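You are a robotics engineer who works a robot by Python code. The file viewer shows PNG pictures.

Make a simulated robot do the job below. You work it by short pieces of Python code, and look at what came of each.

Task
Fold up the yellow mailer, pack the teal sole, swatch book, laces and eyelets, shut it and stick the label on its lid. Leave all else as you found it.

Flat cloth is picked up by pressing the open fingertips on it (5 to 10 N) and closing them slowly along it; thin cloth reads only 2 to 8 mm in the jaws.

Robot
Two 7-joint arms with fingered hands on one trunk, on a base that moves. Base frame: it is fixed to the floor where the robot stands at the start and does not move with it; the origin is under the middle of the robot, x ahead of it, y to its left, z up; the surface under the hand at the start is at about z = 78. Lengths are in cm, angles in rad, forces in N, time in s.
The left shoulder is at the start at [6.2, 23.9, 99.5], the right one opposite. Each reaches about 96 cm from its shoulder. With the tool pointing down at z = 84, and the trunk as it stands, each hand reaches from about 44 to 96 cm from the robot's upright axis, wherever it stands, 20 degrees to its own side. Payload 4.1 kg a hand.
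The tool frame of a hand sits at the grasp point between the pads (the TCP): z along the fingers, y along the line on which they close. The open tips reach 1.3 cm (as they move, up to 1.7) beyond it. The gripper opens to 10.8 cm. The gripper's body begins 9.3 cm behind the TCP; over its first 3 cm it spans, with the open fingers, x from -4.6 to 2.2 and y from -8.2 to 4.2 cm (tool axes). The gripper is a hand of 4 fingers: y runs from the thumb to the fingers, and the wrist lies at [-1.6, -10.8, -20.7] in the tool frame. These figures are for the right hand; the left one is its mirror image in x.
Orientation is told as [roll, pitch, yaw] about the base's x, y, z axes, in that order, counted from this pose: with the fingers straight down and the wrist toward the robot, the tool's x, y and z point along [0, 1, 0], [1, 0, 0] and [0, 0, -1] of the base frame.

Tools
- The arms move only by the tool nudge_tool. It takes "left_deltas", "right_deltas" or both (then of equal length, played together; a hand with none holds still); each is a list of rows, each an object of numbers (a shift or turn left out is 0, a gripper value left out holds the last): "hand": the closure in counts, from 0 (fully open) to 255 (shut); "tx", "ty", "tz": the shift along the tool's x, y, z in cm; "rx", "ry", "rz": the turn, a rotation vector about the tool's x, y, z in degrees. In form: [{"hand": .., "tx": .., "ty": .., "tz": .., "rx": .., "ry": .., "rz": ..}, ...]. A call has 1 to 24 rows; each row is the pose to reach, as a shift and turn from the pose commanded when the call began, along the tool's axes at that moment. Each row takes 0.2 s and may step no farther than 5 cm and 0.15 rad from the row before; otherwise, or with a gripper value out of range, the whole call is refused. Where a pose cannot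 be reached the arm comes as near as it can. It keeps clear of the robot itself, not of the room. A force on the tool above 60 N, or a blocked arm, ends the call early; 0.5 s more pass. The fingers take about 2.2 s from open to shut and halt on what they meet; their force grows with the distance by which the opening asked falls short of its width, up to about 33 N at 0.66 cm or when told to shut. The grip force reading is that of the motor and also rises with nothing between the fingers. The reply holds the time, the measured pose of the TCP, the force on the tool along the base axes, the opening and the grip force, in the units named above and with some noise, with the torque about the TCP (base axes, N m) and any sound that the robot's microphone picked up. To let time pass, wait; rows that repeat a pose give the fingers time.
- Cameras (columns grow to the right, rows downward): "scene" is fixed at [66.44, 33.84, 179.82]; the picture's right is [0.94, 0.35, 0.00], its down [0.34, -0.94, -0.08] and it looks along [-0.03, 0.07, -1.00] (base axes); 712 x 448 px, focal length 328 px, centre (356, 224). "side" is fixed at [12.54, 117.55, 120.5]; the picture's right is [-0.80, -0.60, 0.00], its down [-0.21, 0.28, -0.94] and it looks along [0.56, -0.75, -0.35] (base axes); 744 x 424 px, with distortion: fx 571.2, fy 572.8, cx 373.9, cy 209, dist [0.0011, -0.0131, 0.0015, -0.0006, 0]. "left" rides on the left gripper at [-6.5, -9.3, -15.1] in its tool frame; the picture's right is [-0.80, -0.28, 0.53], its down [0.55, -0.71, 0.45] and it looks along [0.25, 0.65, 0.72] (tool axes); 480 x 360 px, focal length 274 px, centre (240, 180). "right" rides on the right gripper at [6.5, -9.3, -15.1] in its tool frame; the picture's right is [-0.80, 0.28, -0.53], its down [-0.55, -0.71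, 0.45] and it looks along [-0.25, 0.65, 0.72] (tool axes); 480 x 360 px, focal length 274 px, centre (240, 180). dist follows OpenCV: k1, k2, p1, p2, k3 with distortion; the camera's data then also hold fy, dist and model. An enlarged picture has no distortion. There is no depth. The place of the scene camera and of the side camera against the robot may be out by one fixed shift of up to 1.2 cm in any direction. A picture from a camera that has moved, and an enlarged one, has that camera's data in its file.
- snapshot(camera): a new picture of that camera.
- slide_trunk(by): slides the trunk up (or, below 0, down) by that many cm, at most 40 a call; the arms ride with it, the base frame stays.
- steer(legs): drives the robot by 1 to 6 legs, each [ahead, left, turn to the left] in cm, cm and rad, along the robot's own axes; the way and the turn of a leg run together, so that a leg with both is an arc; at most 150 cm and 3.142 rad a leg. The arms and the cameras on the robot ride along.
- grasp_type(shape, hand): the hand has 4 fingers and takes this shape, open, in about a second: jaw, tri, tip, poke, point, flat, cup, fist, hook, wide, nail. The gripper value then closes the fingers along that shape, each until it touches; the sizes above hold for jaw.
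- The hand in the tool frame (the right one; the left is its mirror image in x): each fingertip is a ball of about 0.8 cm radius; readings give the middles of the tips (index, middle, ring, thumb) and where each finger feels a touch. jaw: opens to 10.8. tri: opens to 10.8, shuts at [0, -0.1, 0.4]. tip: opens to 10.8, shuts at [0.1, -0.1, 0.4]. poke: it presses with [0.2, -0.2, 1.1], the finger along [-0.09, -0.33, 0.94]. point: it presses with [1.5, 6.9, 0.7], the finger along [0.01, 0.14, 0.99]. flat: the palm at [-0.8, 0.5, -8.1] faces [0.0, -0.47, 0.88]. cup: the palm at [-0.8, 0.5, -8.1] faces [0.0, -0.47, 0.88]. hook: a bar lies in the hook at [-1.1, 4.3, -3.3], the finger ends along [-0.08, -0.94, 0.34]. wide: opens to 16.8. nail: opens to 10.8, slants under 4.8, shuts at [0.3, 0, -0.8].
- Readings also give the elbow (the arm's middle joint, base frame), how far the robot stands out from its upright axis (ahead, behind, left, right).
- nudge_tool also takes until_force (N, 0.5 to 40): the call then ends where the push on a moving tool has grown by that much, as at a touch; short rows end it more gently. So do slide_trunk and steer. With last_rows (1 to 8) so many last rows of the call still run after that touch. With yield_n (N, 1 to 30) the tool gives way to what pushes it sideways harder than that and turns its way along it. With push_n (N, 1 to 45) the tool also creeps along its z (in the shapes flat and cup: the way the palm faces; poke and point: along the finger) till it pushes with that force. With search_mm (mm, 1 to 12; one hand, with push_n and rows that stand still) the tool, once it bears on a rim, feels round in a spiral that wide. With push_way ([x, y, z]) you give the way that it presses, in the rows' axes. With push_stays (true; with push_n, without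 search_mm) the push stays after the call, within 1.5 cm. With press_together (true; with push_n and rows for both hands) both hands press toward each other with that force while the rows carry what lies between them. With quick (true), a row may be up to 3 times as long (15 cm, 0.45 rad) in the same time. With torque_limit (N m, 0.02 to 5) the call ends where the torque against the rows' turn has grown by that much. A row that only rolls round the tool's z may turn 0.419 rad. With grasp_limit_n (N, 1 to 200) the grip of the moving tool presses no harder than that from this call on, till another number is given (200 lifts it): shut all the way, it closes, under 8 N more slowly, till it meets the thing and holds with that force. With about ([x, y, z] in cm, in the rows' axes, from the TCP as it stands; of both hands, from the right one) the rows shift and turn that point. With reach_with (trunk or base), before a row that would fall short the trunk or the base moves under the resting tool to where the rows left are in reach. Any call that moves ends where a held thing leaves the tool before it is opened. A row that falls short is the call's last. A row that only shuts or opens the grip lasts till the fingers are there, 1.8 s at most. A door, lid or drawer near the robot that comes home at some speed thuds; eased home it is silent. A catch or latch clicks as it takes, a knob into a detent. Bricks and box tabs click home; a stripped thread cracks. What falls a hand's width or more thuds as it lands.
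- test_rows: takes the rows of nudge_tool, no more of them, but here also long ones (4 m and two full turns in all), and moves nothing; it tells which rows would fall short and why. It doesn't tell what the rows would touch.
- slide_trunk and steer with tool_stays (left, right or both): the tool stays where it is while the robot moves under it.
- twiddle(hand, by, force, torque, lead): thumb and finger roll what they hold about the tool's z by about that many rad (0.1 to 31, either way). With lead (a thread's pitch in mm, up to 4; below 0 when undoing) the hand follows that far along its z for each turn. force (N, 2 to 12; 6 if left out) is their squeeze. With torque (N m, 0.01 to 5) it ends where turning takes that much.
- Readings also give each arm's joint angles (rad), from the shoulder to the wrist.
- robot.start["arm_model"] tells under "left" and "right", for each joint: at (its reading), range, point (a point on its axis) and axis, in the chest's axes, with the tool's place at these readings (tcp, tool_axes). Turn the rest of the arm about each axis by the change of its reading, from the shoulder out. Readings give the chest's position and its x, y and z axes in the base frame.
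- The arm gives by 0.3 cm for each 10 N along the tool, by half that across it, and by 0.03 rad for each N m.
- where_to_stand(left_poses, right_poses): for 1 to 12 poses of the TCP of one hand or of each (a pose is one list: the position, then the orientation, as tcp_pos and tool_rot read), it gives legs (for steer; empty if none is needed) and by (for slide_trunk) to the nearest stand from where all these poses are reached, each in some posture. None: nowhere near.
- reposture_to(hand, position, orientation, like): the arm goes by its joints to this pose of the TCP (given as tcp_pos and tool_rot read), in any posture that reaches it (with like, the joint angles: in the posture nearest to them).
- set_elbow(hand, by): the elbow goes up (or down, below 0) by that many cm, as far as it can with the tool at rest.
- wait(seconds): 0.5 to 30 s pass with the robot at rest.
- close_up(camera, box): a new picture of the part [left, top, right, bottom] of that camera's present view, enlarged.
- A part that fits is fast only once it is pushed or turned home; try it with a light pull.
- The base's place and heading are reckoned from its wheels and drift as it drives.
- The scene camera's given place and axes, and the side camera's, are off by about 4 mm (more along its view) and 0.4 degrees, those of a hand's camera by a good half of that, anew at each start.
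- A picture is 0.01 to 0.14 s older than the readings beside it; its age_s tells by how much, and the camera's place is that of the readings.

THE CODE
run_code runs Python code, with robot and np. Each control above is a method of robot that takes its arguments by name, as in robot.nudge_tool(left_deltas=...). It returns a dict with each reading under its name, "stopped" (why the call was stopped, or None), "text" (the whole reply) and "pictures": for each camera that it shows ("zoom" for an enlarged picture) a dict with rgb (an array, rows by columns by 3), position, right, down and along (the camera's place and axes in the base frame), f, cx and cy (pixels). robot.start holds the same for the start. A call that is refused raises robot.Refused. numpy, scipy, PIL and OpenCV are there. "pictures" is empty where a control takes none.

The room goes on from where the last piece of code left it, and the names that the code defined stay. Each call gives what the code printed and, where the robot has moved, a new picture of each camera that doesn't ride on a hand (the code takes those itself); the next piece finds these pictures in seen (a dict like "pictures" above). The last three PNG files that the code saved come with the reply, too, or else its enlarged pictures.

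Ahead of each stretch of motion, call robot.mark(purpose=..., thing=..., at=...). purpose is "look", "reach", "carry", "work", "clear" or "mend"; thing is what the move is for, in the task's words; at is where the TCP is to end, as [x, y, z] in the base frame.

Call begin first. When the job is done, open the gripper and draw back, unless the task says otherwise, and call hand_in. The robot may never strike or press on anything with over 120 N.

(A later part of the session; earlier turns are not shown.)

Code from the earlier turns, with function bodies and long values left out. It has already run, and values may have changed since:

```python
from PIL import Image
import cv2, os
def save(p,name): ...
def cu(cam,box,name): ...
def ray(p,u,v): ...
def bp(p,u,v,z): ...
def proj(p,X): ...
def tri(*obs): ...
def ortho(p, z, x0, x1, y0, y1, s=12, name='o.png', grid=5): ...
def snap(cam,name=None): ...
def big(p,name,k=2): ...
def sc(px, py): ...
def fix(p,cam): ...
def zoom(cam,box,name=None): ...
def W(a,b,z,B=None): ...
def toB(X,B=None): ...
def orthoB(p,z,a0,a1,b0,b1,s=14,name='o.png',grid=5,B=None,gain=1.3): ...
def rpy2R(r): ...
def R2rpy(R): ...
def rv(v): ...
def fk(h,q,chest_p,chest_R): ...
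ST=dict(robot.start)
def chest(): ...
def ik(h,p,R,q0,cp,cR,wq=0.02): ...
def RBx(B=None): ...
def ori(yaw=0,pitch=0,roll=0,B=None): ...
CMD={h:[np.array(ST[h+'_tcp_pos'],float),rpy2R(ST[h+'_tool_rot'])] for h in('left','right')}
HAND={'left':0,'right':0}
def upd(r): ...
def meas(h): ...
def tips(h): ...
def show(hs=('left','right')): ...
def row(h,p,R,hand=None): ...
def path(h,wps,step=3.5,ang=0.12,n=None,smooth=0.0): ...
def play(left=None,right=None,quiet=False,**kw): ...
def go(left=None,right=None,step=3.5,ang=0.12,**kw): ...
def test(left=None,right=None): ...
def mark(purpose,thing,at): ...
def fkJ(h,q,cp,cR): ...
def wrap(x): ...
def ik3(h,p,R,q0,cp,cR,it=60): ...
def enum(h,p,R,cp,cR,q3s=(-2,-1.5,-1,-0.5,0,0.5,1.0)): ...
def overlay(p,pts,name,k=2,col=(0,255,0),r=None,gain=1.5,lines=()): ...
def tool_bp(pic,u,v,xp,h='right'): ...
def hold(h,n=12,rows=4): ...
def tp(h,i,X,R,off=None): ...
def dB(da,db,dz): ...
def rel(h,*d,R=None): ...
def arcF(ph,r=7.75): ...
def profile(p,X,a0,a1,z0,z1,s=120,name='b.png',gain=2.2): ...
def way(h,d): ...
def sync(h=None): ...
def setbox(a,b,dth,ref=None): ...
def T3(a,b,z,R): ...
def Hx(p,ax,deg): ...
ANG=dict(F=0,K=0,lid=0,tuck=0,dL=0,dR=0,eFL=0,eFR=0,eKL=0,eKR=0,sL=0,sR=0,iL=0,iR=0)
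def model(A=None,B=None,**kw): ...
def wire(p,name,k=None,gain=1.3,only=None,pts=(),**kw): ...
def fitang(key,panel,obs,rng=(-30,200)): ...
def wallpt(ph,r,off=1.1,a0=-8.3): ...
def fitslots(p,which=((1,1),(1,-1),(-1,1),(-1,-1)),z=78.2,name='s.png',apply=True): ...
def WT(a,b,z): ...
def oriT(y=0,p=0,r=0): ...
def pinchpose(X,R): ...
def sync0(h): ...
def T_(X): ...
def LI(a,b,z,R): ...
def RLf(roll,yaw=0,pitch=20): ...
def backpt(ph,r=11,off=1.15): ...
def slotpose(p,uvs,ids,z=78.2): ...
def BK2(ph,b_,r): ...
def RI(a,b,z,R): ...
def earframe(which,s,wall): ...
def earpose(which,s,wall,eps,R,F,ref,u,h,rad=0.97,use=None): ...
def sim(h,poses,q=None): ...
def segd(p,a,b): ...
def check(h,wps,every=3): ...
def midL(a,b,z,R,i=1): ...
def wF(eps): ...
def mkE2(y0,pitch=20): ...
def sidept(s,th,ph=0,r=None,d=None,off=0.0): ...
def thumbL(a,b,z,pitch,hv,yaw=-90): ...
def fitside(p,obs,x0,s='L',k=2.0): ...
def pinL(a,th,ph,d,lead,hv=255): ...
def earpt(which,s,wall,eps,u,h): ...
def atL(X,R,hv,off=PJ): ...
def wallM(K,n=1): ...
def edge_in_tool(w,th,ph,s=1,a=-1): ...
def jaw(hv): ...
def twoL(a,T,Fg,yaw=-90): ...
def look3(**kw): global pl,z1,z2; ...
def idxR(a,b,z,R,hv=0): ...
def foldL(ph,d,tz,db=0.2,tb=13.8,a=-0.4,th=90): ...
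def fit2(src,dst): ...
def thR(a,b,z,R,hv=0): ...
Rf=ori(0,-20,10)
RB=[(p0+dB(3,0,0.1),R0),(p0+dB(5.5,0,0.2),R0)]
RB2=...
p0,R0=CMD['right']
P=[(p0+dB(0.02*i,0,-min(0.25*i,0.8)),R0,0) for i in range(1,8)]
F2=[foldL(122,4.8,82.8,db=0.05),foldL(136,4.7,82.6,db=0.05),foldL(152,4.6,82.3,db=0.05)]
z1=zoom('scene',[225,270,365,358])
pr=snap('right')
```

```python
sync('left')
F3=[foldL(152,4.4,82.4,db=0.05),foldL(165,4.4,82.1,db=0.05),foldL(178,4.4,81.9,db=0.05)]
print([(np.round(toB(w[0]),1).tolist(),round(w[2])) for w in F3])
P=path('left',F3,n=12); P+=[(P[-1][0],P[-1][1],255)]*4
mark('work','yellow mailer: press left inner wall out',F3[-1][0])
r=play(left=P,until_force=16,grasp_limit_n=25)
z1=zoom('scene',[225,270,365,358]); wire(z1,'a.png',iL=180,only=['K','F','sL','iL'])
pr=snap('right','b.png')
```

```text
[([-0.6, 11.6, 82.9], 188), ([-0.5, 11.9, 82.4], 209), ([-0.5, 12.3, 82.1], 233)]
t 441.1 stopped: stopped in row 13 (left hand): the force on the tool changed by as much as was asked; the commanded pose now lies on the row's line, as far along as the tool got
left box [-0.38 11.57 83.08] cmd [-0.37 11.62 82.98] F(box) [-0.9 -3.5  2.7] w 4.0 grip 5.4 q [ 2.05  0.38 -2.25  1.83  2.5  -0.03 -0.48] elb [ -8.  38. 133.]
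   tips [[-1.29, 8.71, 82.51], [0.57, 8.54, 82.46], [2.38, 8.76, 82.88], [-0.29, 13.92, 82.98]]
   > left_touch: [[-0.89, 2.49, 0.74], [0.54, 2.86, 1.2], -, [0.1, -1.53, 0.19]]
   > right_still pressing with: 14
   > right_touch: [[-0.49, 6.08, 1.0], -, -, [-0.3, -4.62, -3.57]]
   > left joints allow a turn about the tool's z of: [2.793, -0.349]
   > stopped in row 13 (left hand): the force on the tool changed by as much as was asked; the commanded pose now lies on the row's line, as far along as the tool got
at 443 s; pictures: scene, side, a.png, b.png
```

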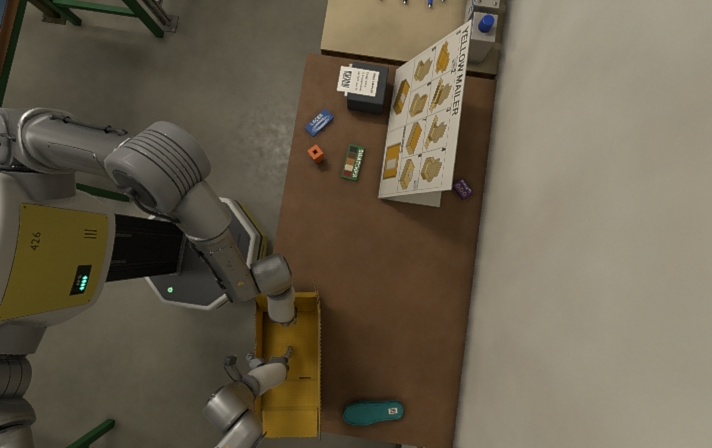

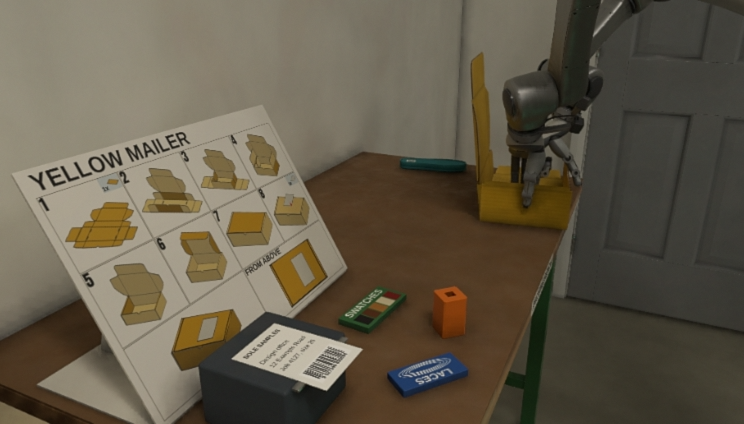

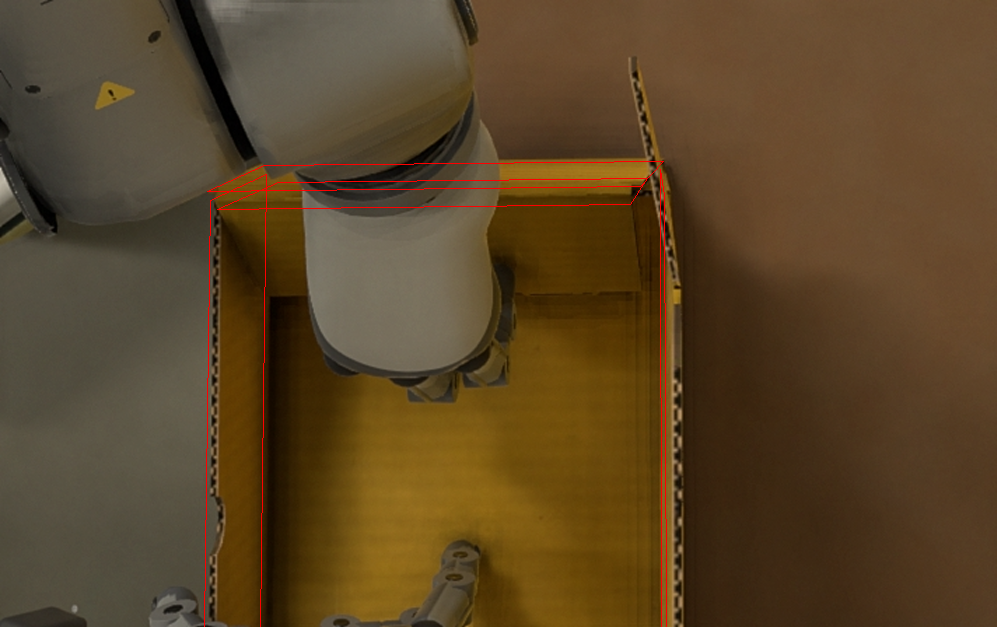

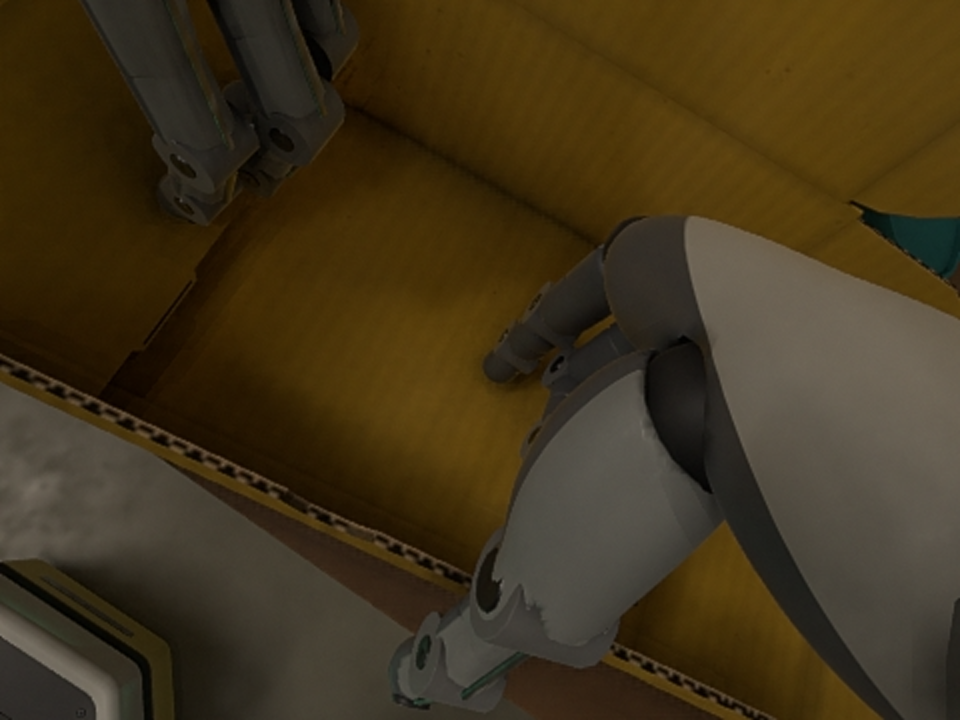

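```python
r=robot.nudge_tool(left_deltas=[{'hand':255}]*8,yield_n=4,grasp_limit_n=200); upd(r); HAND['left']=255; sync('left'); show(['left'])
z1=zoom('scene',[225,270,365,358]); wire(z1,'a.png',iL=180,only=['K','F','sL','iL'])
pr=snap('right','b.png'); zoom('side',[470,155,594,226],'c.png')
```

```text
t 447.4 stopped: None
left box [-0.31 11.56 83.22] cmd [-0.28 11.59 83.13] F(box) [-1.7 -2.   2.6] w 4.08 grip 4.6 q [ 2.05  0.38 -2.25  1.83  2.5  -0.03 -0.48] elb [ -8.  38. 133.]
   tips [[-1.18, 8.75, 82.59], [0.55, 8.55, 82.6], [2.45, 8.75, 83.01], [-0.17, 13.97, 83.2]]
   > left_mean force: [-0.45, -3.57, 2.8]
   > left_touch: [[-0.88, 2.39, 0.81], [0.51, 2.79, 1.22], -, [0.1, -1.57, 0.12]]
   > right_mean force: [0.8, 0.49, 14.49]
   > right_still pressing with: 14
   > right_touch: [[-0.53, 6.05, 0.97], -, -, [-0.35, -4.61, -3.59]]
   > left joints allow a turn about the tool's z of: [2.793, -0.349]
at 450 s; pictures: scene, side, a.png, b.png, c.png
```

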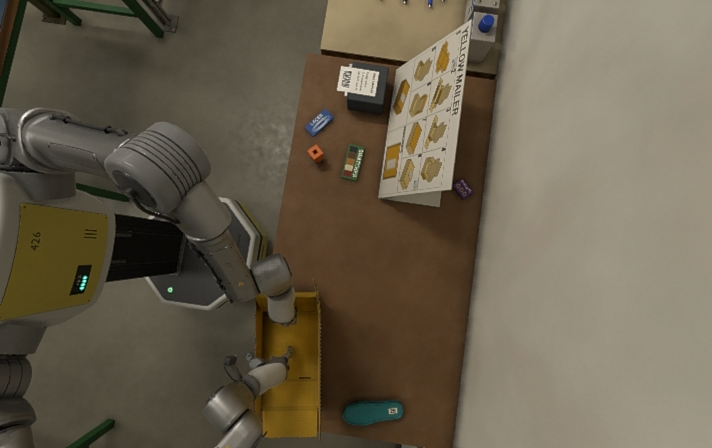

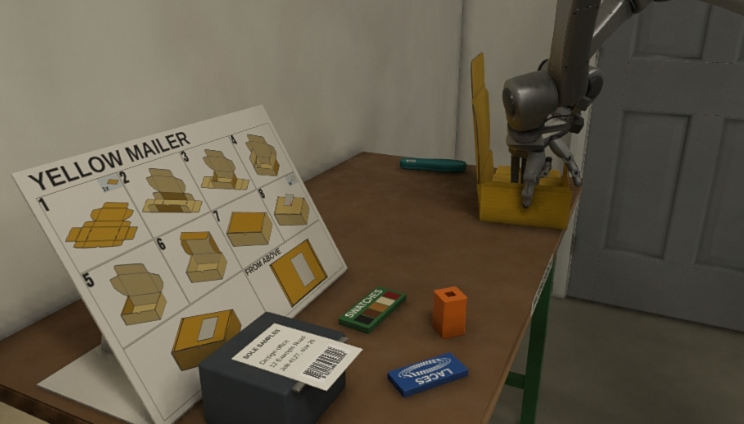

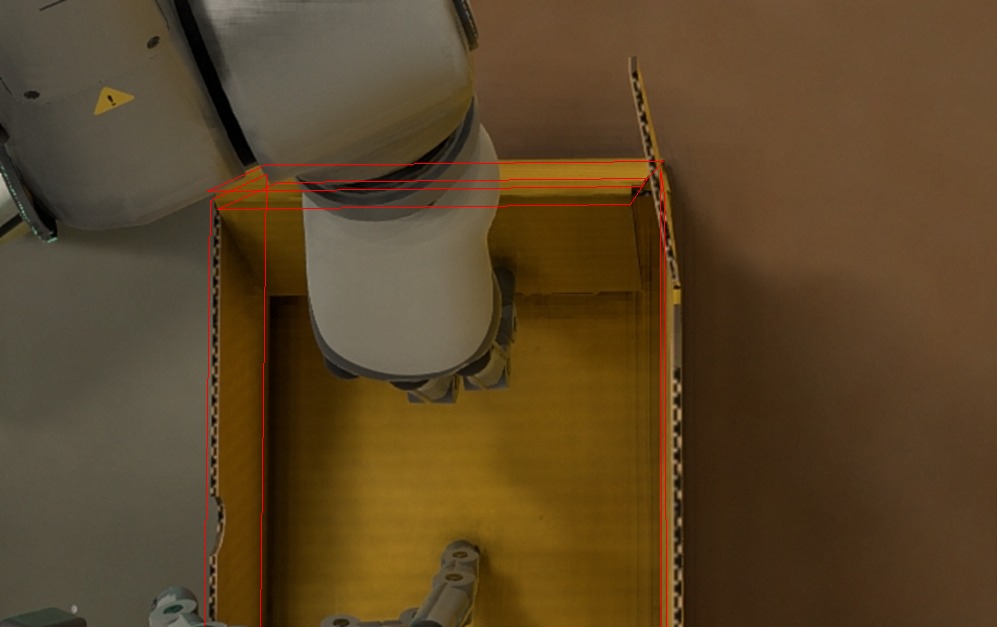

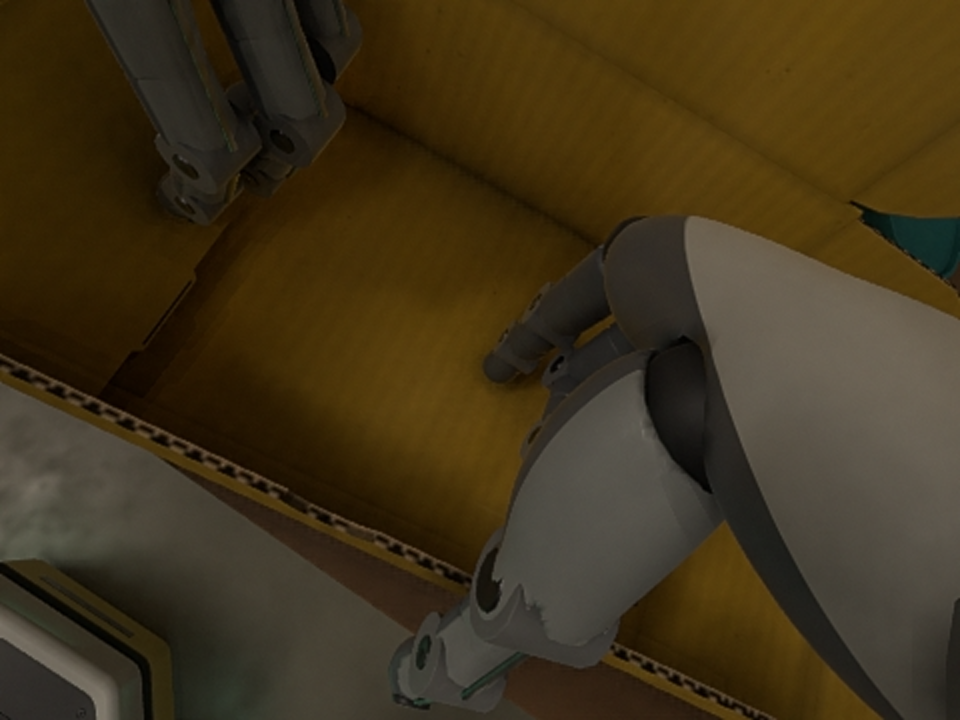

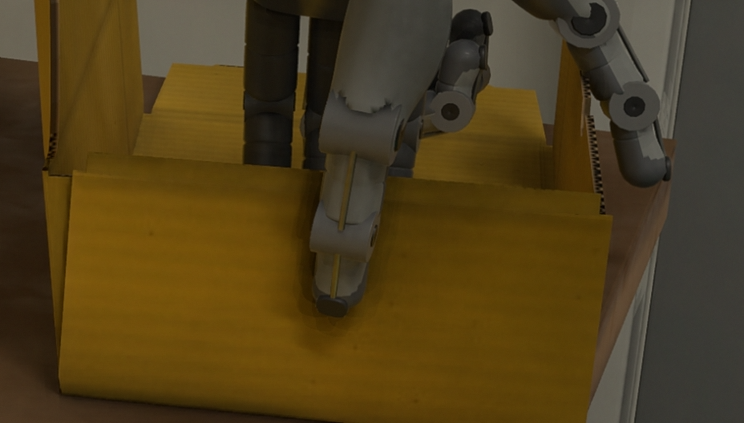

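```python
sync('left'); p0,R0=CMD['left']
P=[(p0+dB(0,db,0),R0,255) for db in (0.3,0.7,0.9,0.6,0.3,0.1,0.1)]
play(left=P,push_n=14,push_way=way('left',(0,0,-1)))
z1=zoom('scene',[225,270,365,358]); wire(z1,'a.png',iL=180,only=['K','F','sL','iL'])
pr=snap('right','b.png'); zoom('side',[470,155,594,226],'c.png')
```

```text
t 453.9 stopped: stopped in row 5 (left hand): the held thing left the tool; the commanded pose is now the measured one
left box [-0.46 11.96 82.98] cmd [-0.45 12.04 82.89] F(box) [-0.5 -4.9  2.4] w 3.91 grip 5.1 q [ 2.04  0.39 -2.25  1.84  2.49 -0.01 -0.48] elb [ -8.  38. 133.]
   tips [[-1.34, 9.11, 82.34], [0.4, 8.94, 82.4], [2.3, 9.15, 82.81], [-0.37, 14.06, 82.92]]
   > left_touch: [[-0.93, 2.48, 0.72], [0.59, 2.71, 1.1], -, [0.1, -1.25, 0.22]]
   > right_still pressing with: 14
   > right_touch: [[-0.53, 6.1, 1.0], -, -, [-0.35, -4.69, -3.56]]
   > left joints allow a turn about the tool's z of: [2.793, -0.349]
   > stopped in row 5 (left hand): the held thing left the tool; the commanded pose is now the measured one
at 457 s; pictures: scene, side, a.png, b.png, c.png
```

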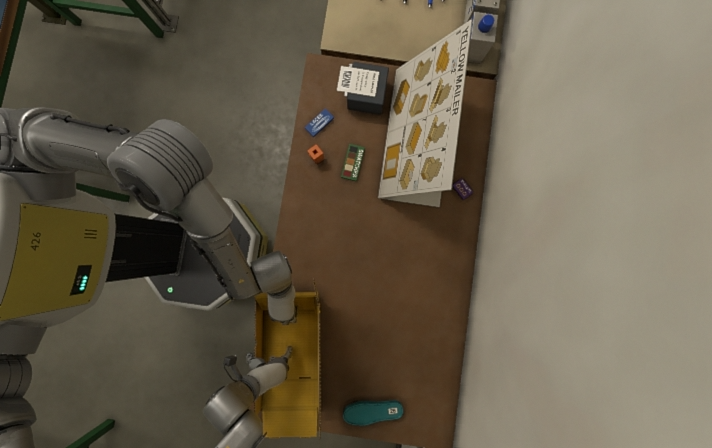

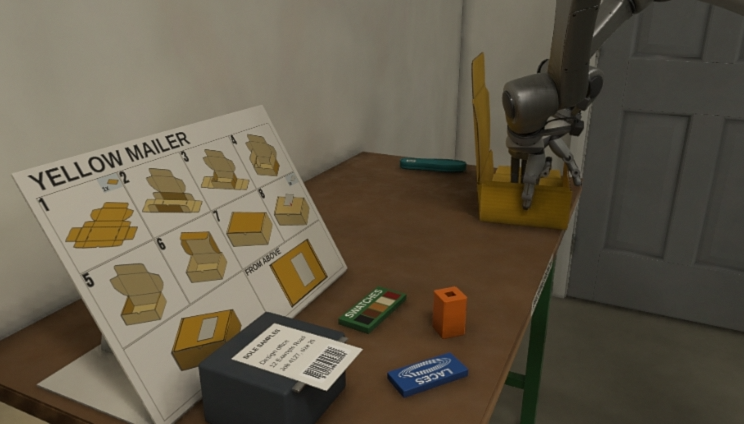

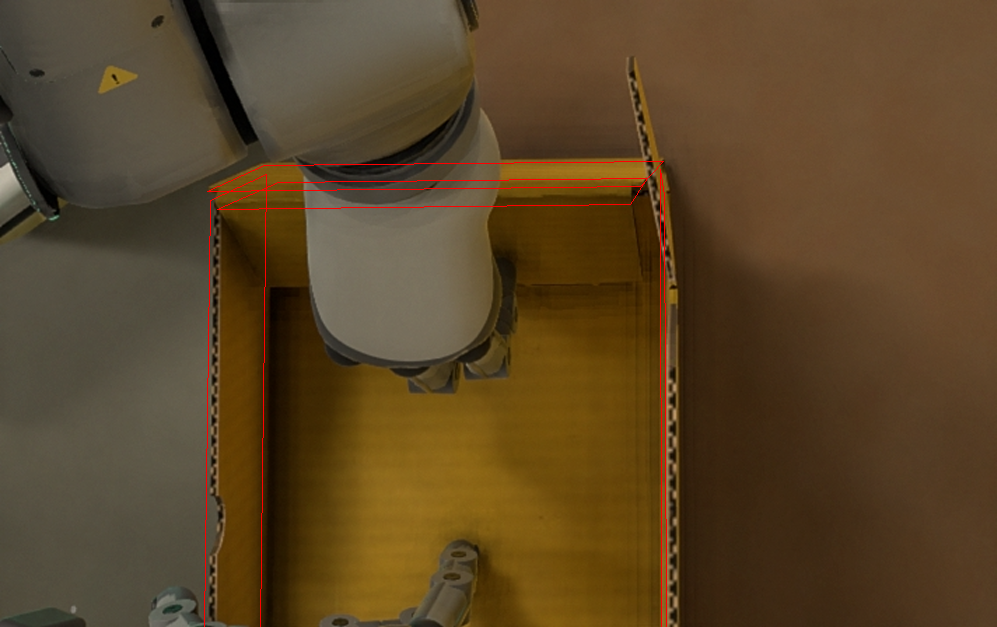

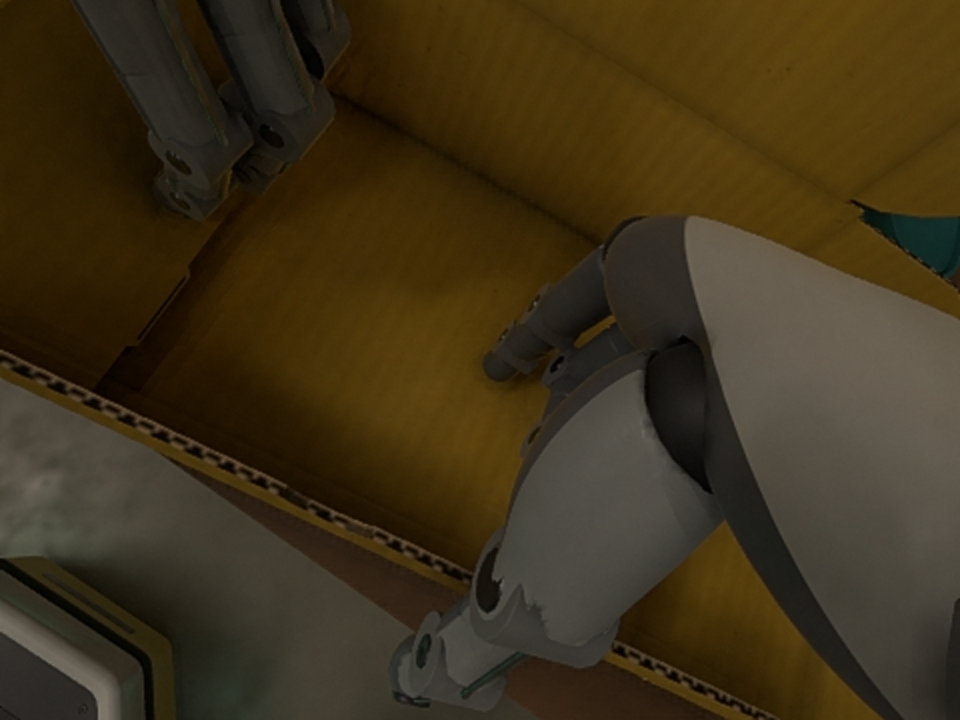

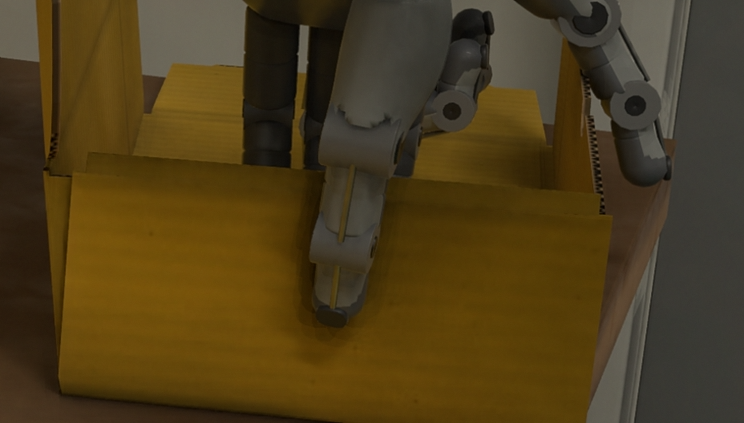

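```python
sync0('left'); p0,R0=CMD['left']
P=[(p0+dB(0,-0.1,-0.25*i),R0,255) for i in range(1,9)]
play(left=P,until_force=24)
z1=zoom('scene',[225,270,365,358]); wire(z1,'a.png',iL=180,only=['K','F','sL','iL'])
pr=snap('right','b.png')
```

```text
t 461.0 stopped: None
left box [-0.33 11.61 81.37] cmd [-0.46 11.86 80.98] F(box) [-0.  -5.4 13.3] w 4.1 grip 5.2 q [ 2.01  0.37 -2.26  1.82  2.48  0.02 -0.48] elb [ -7.  38. 131.]
   tips [[-1.21, 8.75, 80.76], [0.53, 8.59, 80.83], [2.43, 8.8, 81.25], [-0.29, 13.9, 81.33]]
   > left_touch: [[-0.89, 2.4, 0.72], [0.71, 2.69, 1.02], [2.82, 2.21, 0.31], [0.15, -1.65, 0.14]]
   > right_still pressing with: 14
   > right_touch: [[-0.57, 6.07, 1.01], -, -, [-0.25, -4.61, -3.58]]
   > left joints allow a turn about the tool's z of: [2.618, -0.349]
at 463 s; pictures: scene, side, a.png, b.png
```

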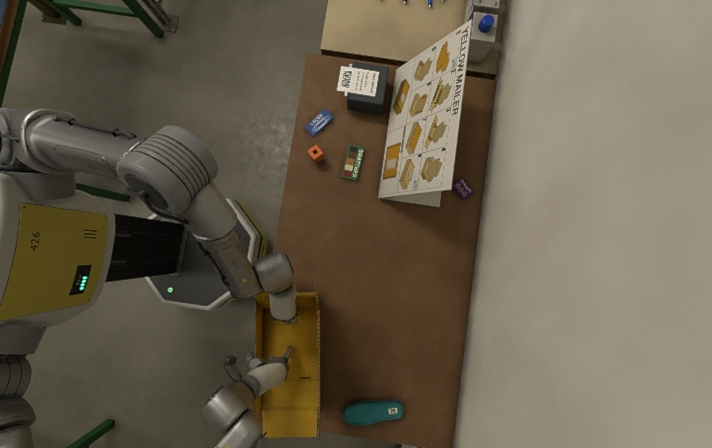

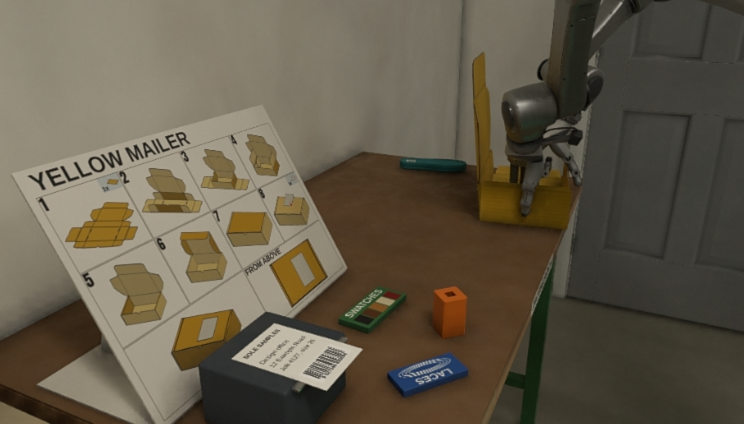

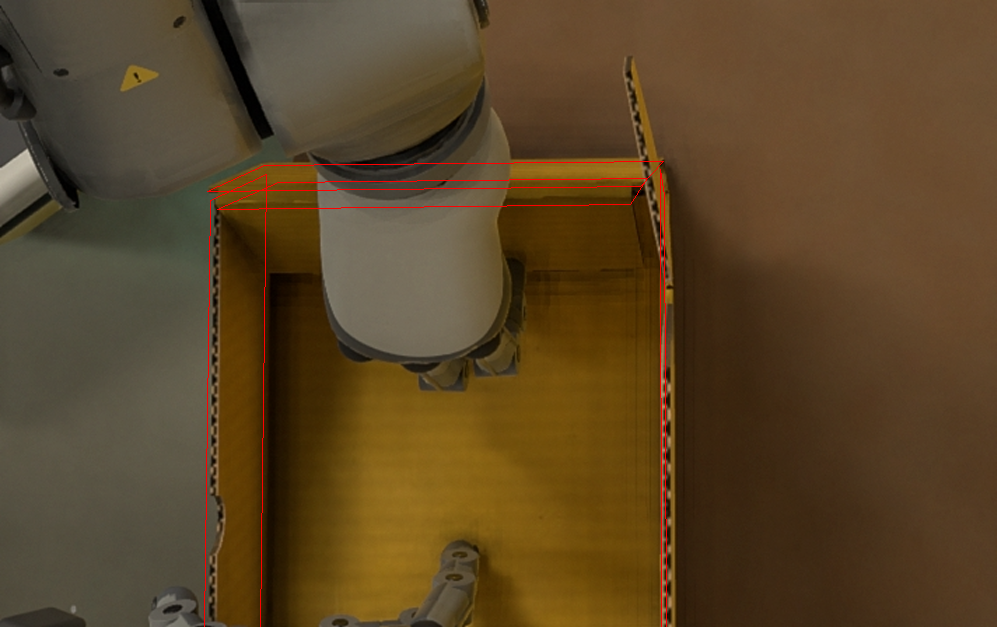

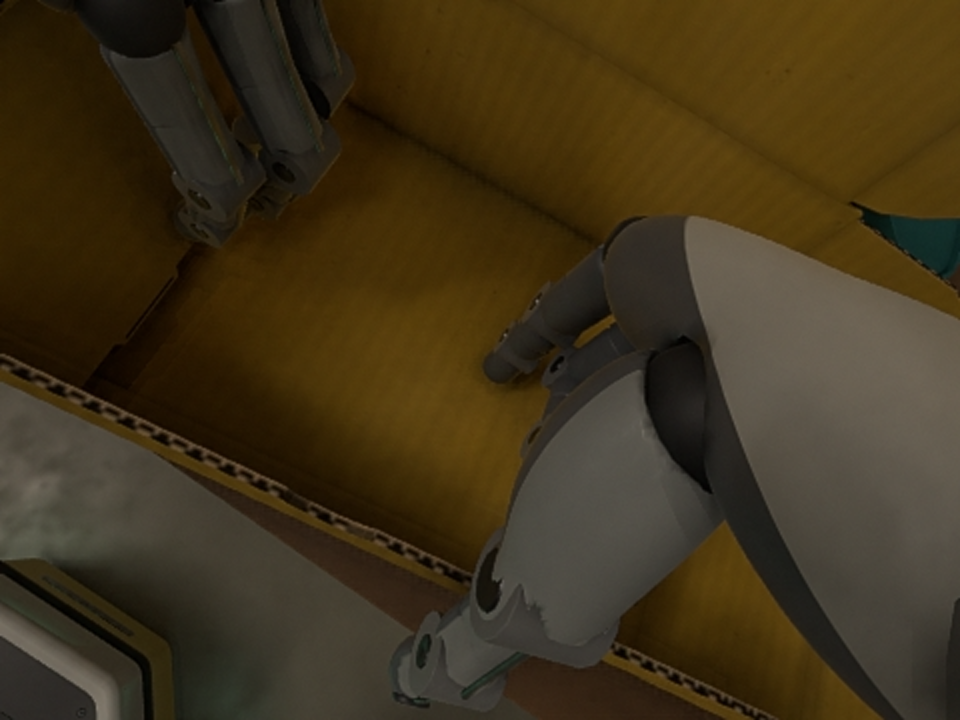

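```python
r=robot.nudge_tool(right_deltas=[{'tz':0.0}]*4,push_n=23,push_way=way('right',(0,0,-1)),push_stays=True); upd(r); sync('right')
p0,R0=CMD['left']
P=[(p0+dB(0,0.2*i,-0.03*i),R0,255) for i in range(1,8)]
play(left=P,until_force=18); show(['right'])
z1=zoom('scene',[225,270,365,358]); wire(z1,'a.png',iL=180,only=['K','F','sL','iL'])
pr=snap('right','b.png')
```

```text
t 468.4 stopped: stopped in row 6 (left hand): the held thing left the tool; the commanded pose is now the measured one
left box [-0.34 12.07 81.44] cmd [-0.34 12.17 81.38] F(box) [ 0.1 -6.3  1.6] w 4.01 grip 5.0 q [ 2.01  0.38 -2.27  1.84  2.47  0.04 -0.48] elb [ -7.  38. 131.]
   tips [[-1.27, 9.13, 80.83], [0.64, 8.89, 80.89], [2.34, 8.91, 81.33], [-0.23, 14.14, 81.31]]
   > left_touch: [[-0.91, 2.69, 0.68], [1.03, 2.67, 0.81], -, -]
   > right_still pressing with: 23
   > right_touch: [[-0.55, 6.02, 1.05], -, -, [-0.3, -4.59, -3.71]]
   > left joints allow a turn about the tool's z of: [2.793, -0.349]
   > stopped in row 6 (left hand): the held thing left the tool; the commanded pose is now the measured one
t 468.4 stopped: stopped in row 6 (left hand): the held thing left the tool; the commanded pose is now the measured one
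right box [-5.06 -3.38 81.23] cmd [-5.13 -3.2  80.34] F(box) [-3.6  0.8 23. ] w 9.46 grip 0.1 q [ 1.7   1.12 -2.15  1.83 -1.63  0.49 -2.15] elb [-25. -27. 127.]
   tips [[-0.06, -3.36, 79.11], [-3.99, -5.25, 85.9], [-4.15, -7.16, 86.63], [-10.72, -4.03, 82.71]]
   > left_touch: [[-0.91, 2.69, 0.68], [1.03, 2.67, 0.81], -, -]
   > right_still pressing with: 23
   > right_touch: [[-0.55, 6.02, 1.05], -, -, [-0.3, -4.59, -3.71]]
   > left joints allow a turn about the tool's z of: [2.793, -0.349]
   > stopped in row 6 (left hand): the held thing left the tool; the commanded pose is now the measured one
at 470 s; pictures: scene, side, a.png, b.png
```

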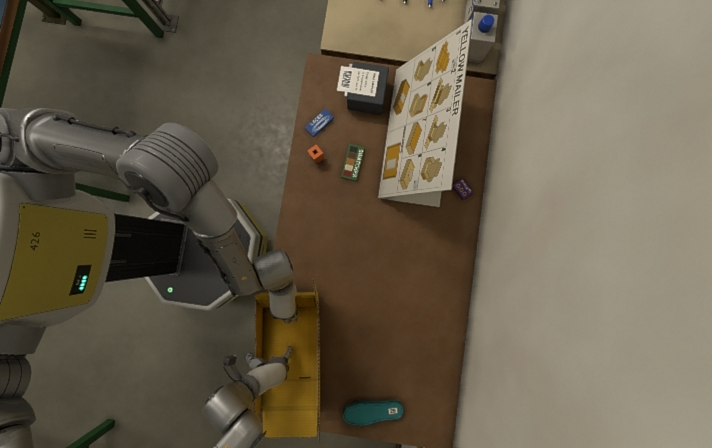

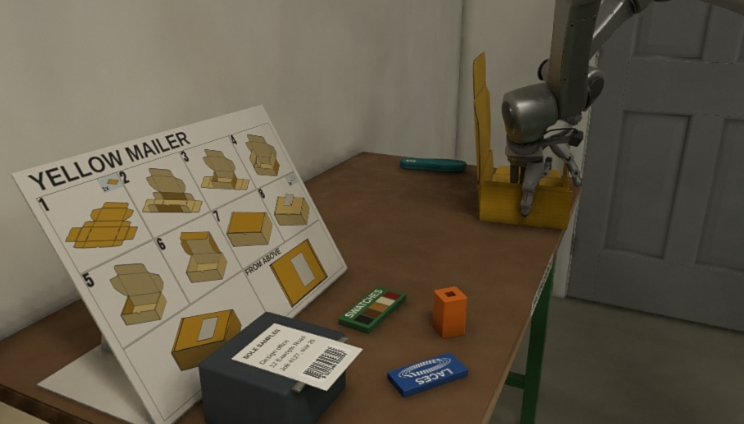

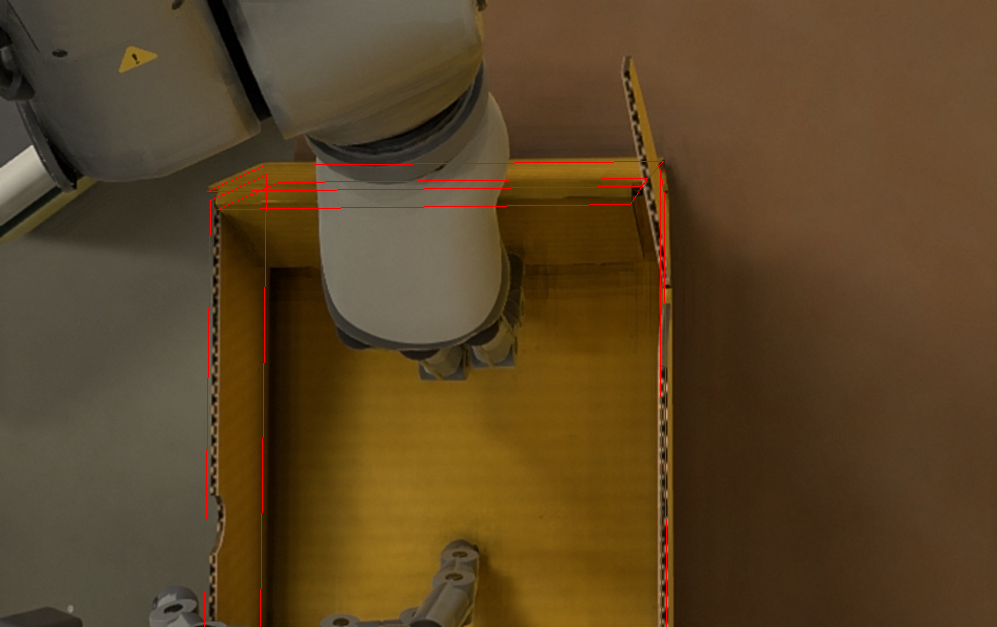

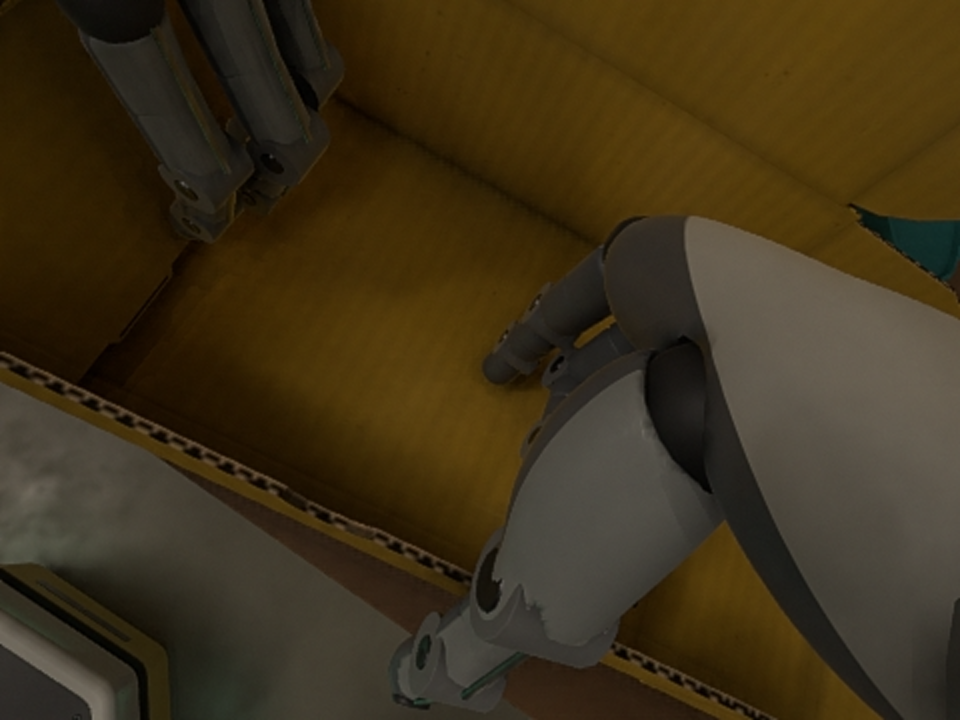

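```python
r=robot.nudge_tool(left_deltas=[{'hand':148}]); upd(r); print(r['left_gripper_width'],r['left_finger_force'],r['left_fingertips'])
r=robot.nudge_tool(left_deltas=[{'hand':255}]*3,yield_n=6); upd(r); HAND['left']=255; sync('left'); show(['left']); print(r['left_fingertips'])
z1=zoom('scene',[225,270,365,358]); wire(z1,'a.png',iL=180,only=['K','F','sL','iL'])
```

```text
4.47 0.1 [[-0.81, 3.29, 0.55], [1.05, 3.34, 0.4], [2.68, 3.16, 0.0], [0.13, -2.45, 0.16]]
t 476.8 stopped: None
left box [-0.31 12.42 81.28] cmd [-0.33 12.28 81.28] F(box) [1.1 9.1 0.2] w 2.7 grip 32.7 q [ 2.01  0.38 -2.27  1.84  2.47  0.04 -0.48] elb [ -8.  38. 132.]
   tips [[-1.13, 10.18, 80.87], [0.61, 10.09, 80.97], [2.4, 10.24, 81.2], [-0.34, 13.59, 81.21]]
   > left_mean force: [-1.34, 8.5, 0.09]
   > left_touch: [[-0.88, 1.76, 0.51], [0.89, 1.82, 0.48], [2.73, 1.6, 0.14], [-0.1, -0.68, 0.06]]
   > right_mean force: [-2.06, -2.26, 22.42]
   > right_still pressing with: 23
   > right_touch: [[-0.53, 6.04, 1.0], -, -, [-0.41, -4.61, -3.73]]
   > left joints allow a turn about the tool's z of: [2.793, -0.349]
[[-0.82, 2.26, 0.29], [0.92, 2.34, 0.2], [2.71, 2.18, 0.0], [-0.03, -1.17, 0.13]]
at 478 s; pictures: scene, side, a.png
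```

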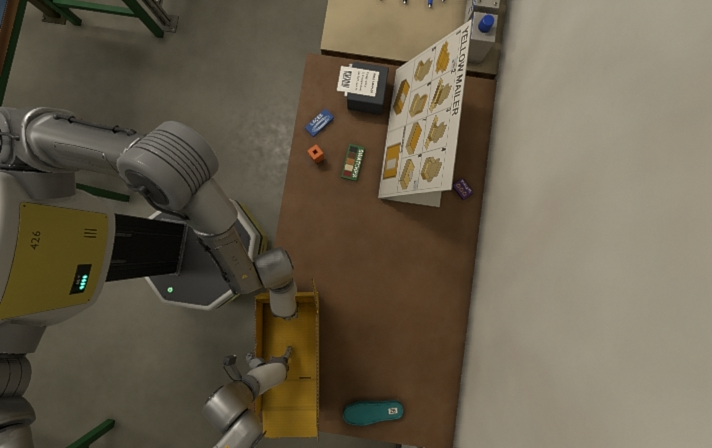

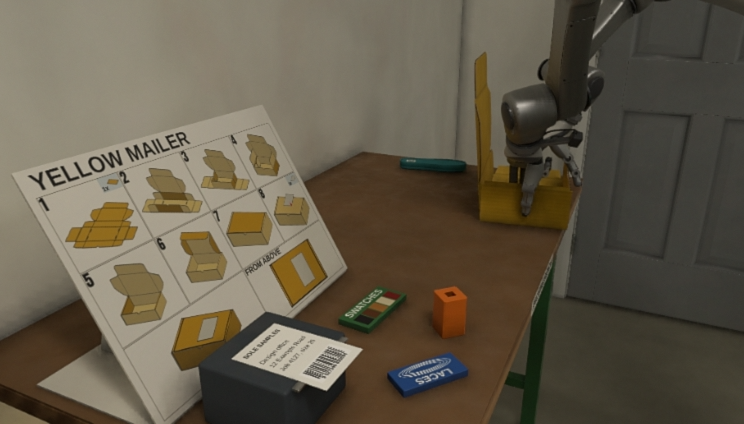

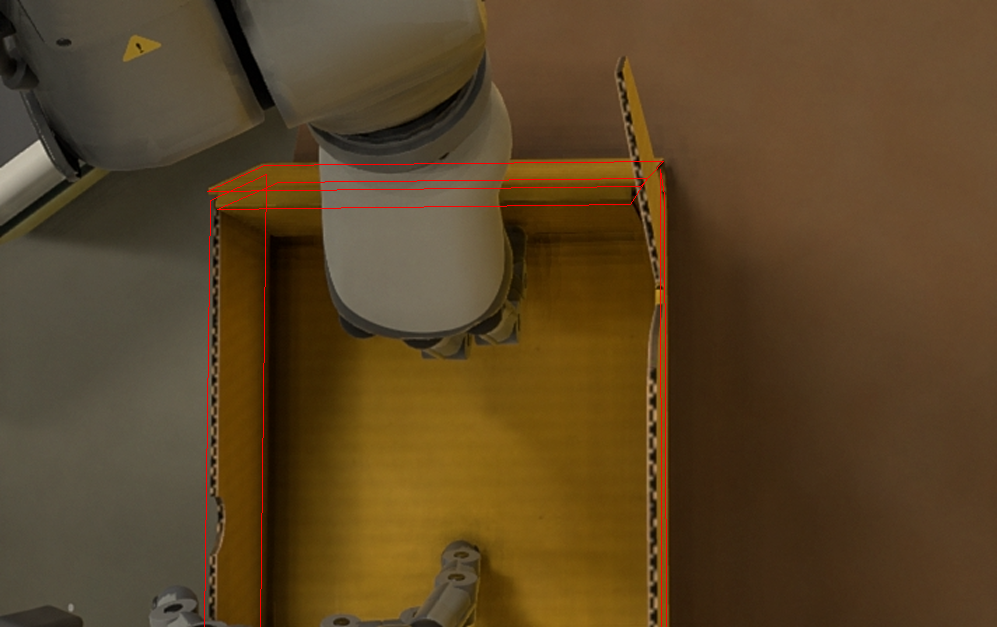

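```python
zoom('right',[0,10,220,220],'a.png'); zoom('scene',[250,285,330,325],'b.png'); zoom('side',[470,155,594,226],'c.png'); r=robot.wait(seconds=1); upd(r); show(['left'])
```

```text
t 481.1 stopped: None
left box [-0.26 12.39 81.42] cmd [-0.33 12.28 81.28] F(box) [-0.1  5.8 -1.1] w 1.4 grip 33.0 q [ 2.01  0.37 -2.27  1.84  2.47  0.04 -0.48] elb [ -8.  38. 131.]
   tips [[-1.28, 10.77, 80.99], [0.71, 10.85, 81.15], [2.43, 10.95, 81.5], [-0.41, 12.75, 81.31]]
   > left_mean force: [-1.22, 5.07, -0.08]
   > left_touch: [[-0.96, 1.21, 0.29], [0.87, 0.98, 0.38], [2.66, 0.85, -0.06], [-0.23, 0.21, 0.02]]
   > right_mean force: [-3.81, -6.88, 22.09]
   > right_still pressing with: 23
   > right_touch: [[-0.48, 7.21, 0.45], -, -, -]
at 481 s; pictures: scene, side, a.png, b.png, c.png
```

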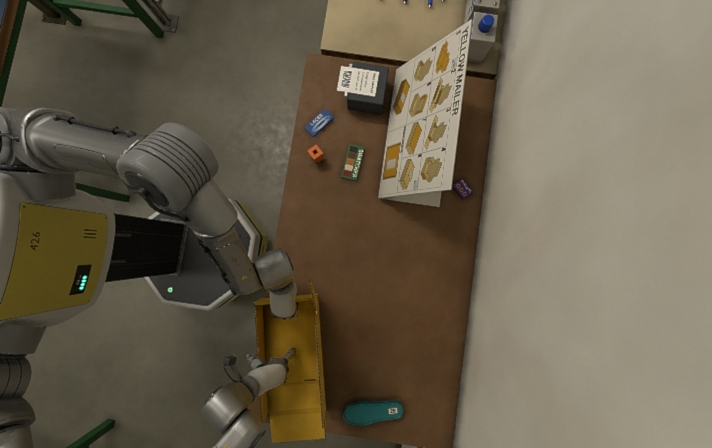

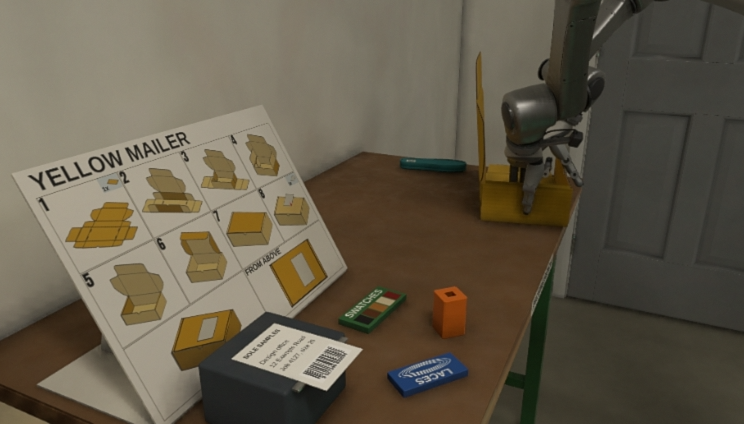

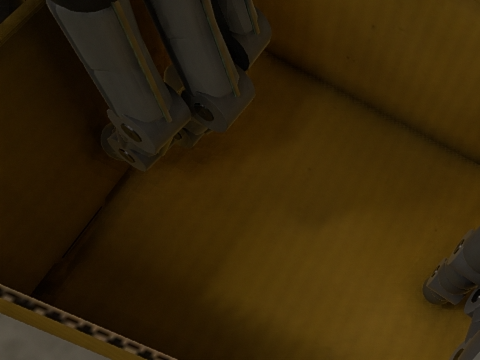

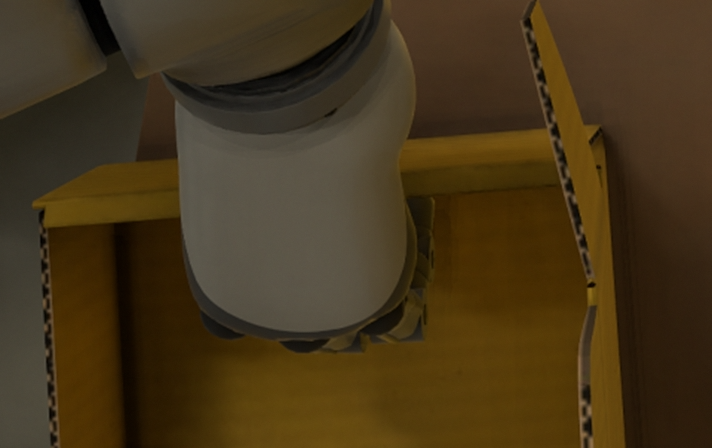

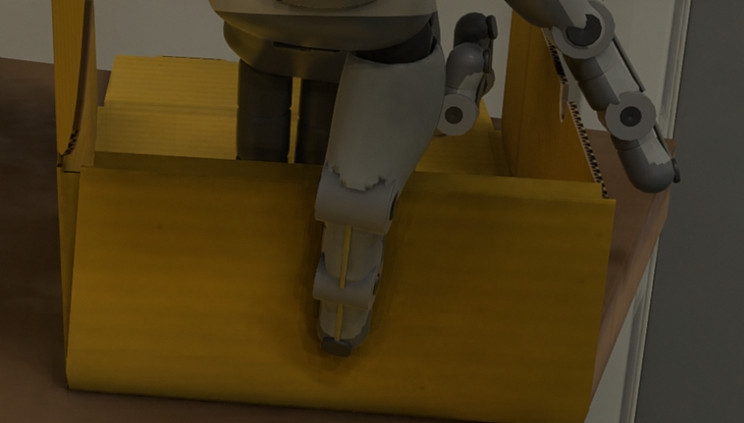

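```python
print(ST['text'][-300:])
sync0('left'); p0,R0=CMD['left']
mark('work','yellow mailer: press left inner wall down',p0)
P=[(p0+dB(0,0.15,0),R0,255)]*7
r=play(left=P,push_n=16,push_way=way('left',(0,0,-1))); print(r['left_fingertips'])
z1=zoom('scene',[225,270,365,400],'a.png'); zoom('right',[0,10,220,220],'b.png')
```

```text
492, -2.119]
right_elbow: [42.12, -30.1, 126.98]
trunk travel left (down, up): [-65.3, 28.7]
robot x, y, heading: [-4.01, 8.73, 0.202]
stands out: [61.3, 28.9, 30.3, 56.3]
chest position: [-3.58, 8.83, 114.64]
chest axes: [[0.9788, 0.2049, -0.0021], [-0.2049, 0.9788, 0.0009], [0.0022, -0.0004, 1.0]]
t 483.0 stopped: None
left box [-0.23 12.33 81.32] cmd [-0.19 12.24 80.83] F(box) [-2.3  7.3 14.2] w 1.45 grip 33.2 q [ 2.    0.38 -2.27  1.83  2.46  0.04 -0.48] elb [ -7.  39. 131.]
   tips [[-1.25, 10.71, 80.91], [0.75, 10.79, 81.07], [2.43, 10.94, 81.39], [-0.38, 12.68, 81.23]]
   > left_mean force: [-4.26, 5.08, 15.55]
   > left_touch: [[-1.01, 1.22, 0.35], [0.91, 1.02, 0.12], [2.68, 0.9, -0.12], [-0.2, 0.21, -0.02]]
   > right_mean force: [4.29, -7.05, 22.23]
   > right_still pressing with: 23
   > right_touch: [[-0.2, 6.82, 0.75], -, -, [-0.1, -3.94, -4.01]]
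   > left joints allow a turn about the tool's z of: [2.793, -0.349]
[[-1.03, 1.64, 0.33], [0.97, 1.55, 0.2], [2.66, 1.39, -0.09], [-0.15, -0.34, 0.1]]
at 483 s; pictures: scene, side, a.png, b.png
```

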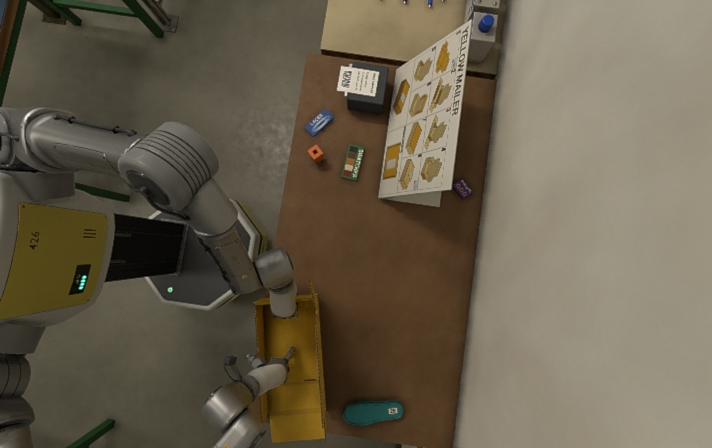

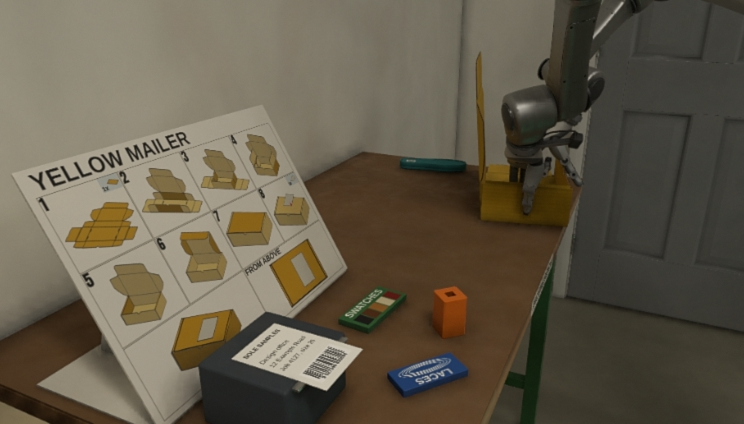

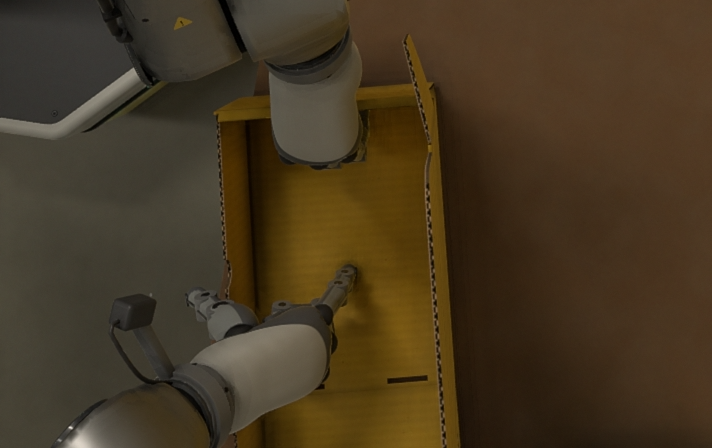

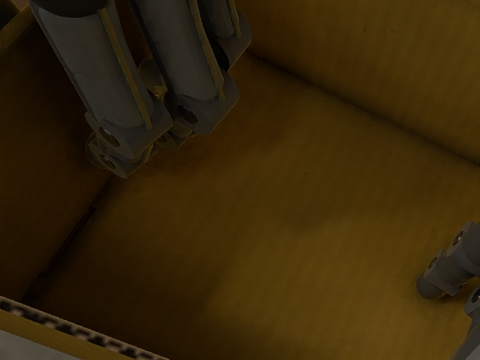

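```python
def zg(cam,box,name,g=3.0,k=2):
    r=robot.close_up(camera=cam,box=[int(v) for v in box]); 
    if 'sound' in r['text'] or 'click' in r['text']: print('>>',r['text'])
    p=fix(r['pictures']['zoom'],cam); im=np.clip(np.asarray(p['rgb']).astype(float)*g,0,255).astype(np.uint8)
    Image.fromarray(cv2.resize(im,None,fx=k,fy=k,interpolation=cv2.INTER_CUBIC)).save(name); return p
zg('right',[0,100,90,180],'a.png',g=5)
zg('side',[474,158,520,190],'b.png',g=2,k=1.3)
zg('side',[545,160,591,192],'c.png',g=2,k=1.3)
```

```text
at 483 s; pictures: a.png, b.png, c.png
```

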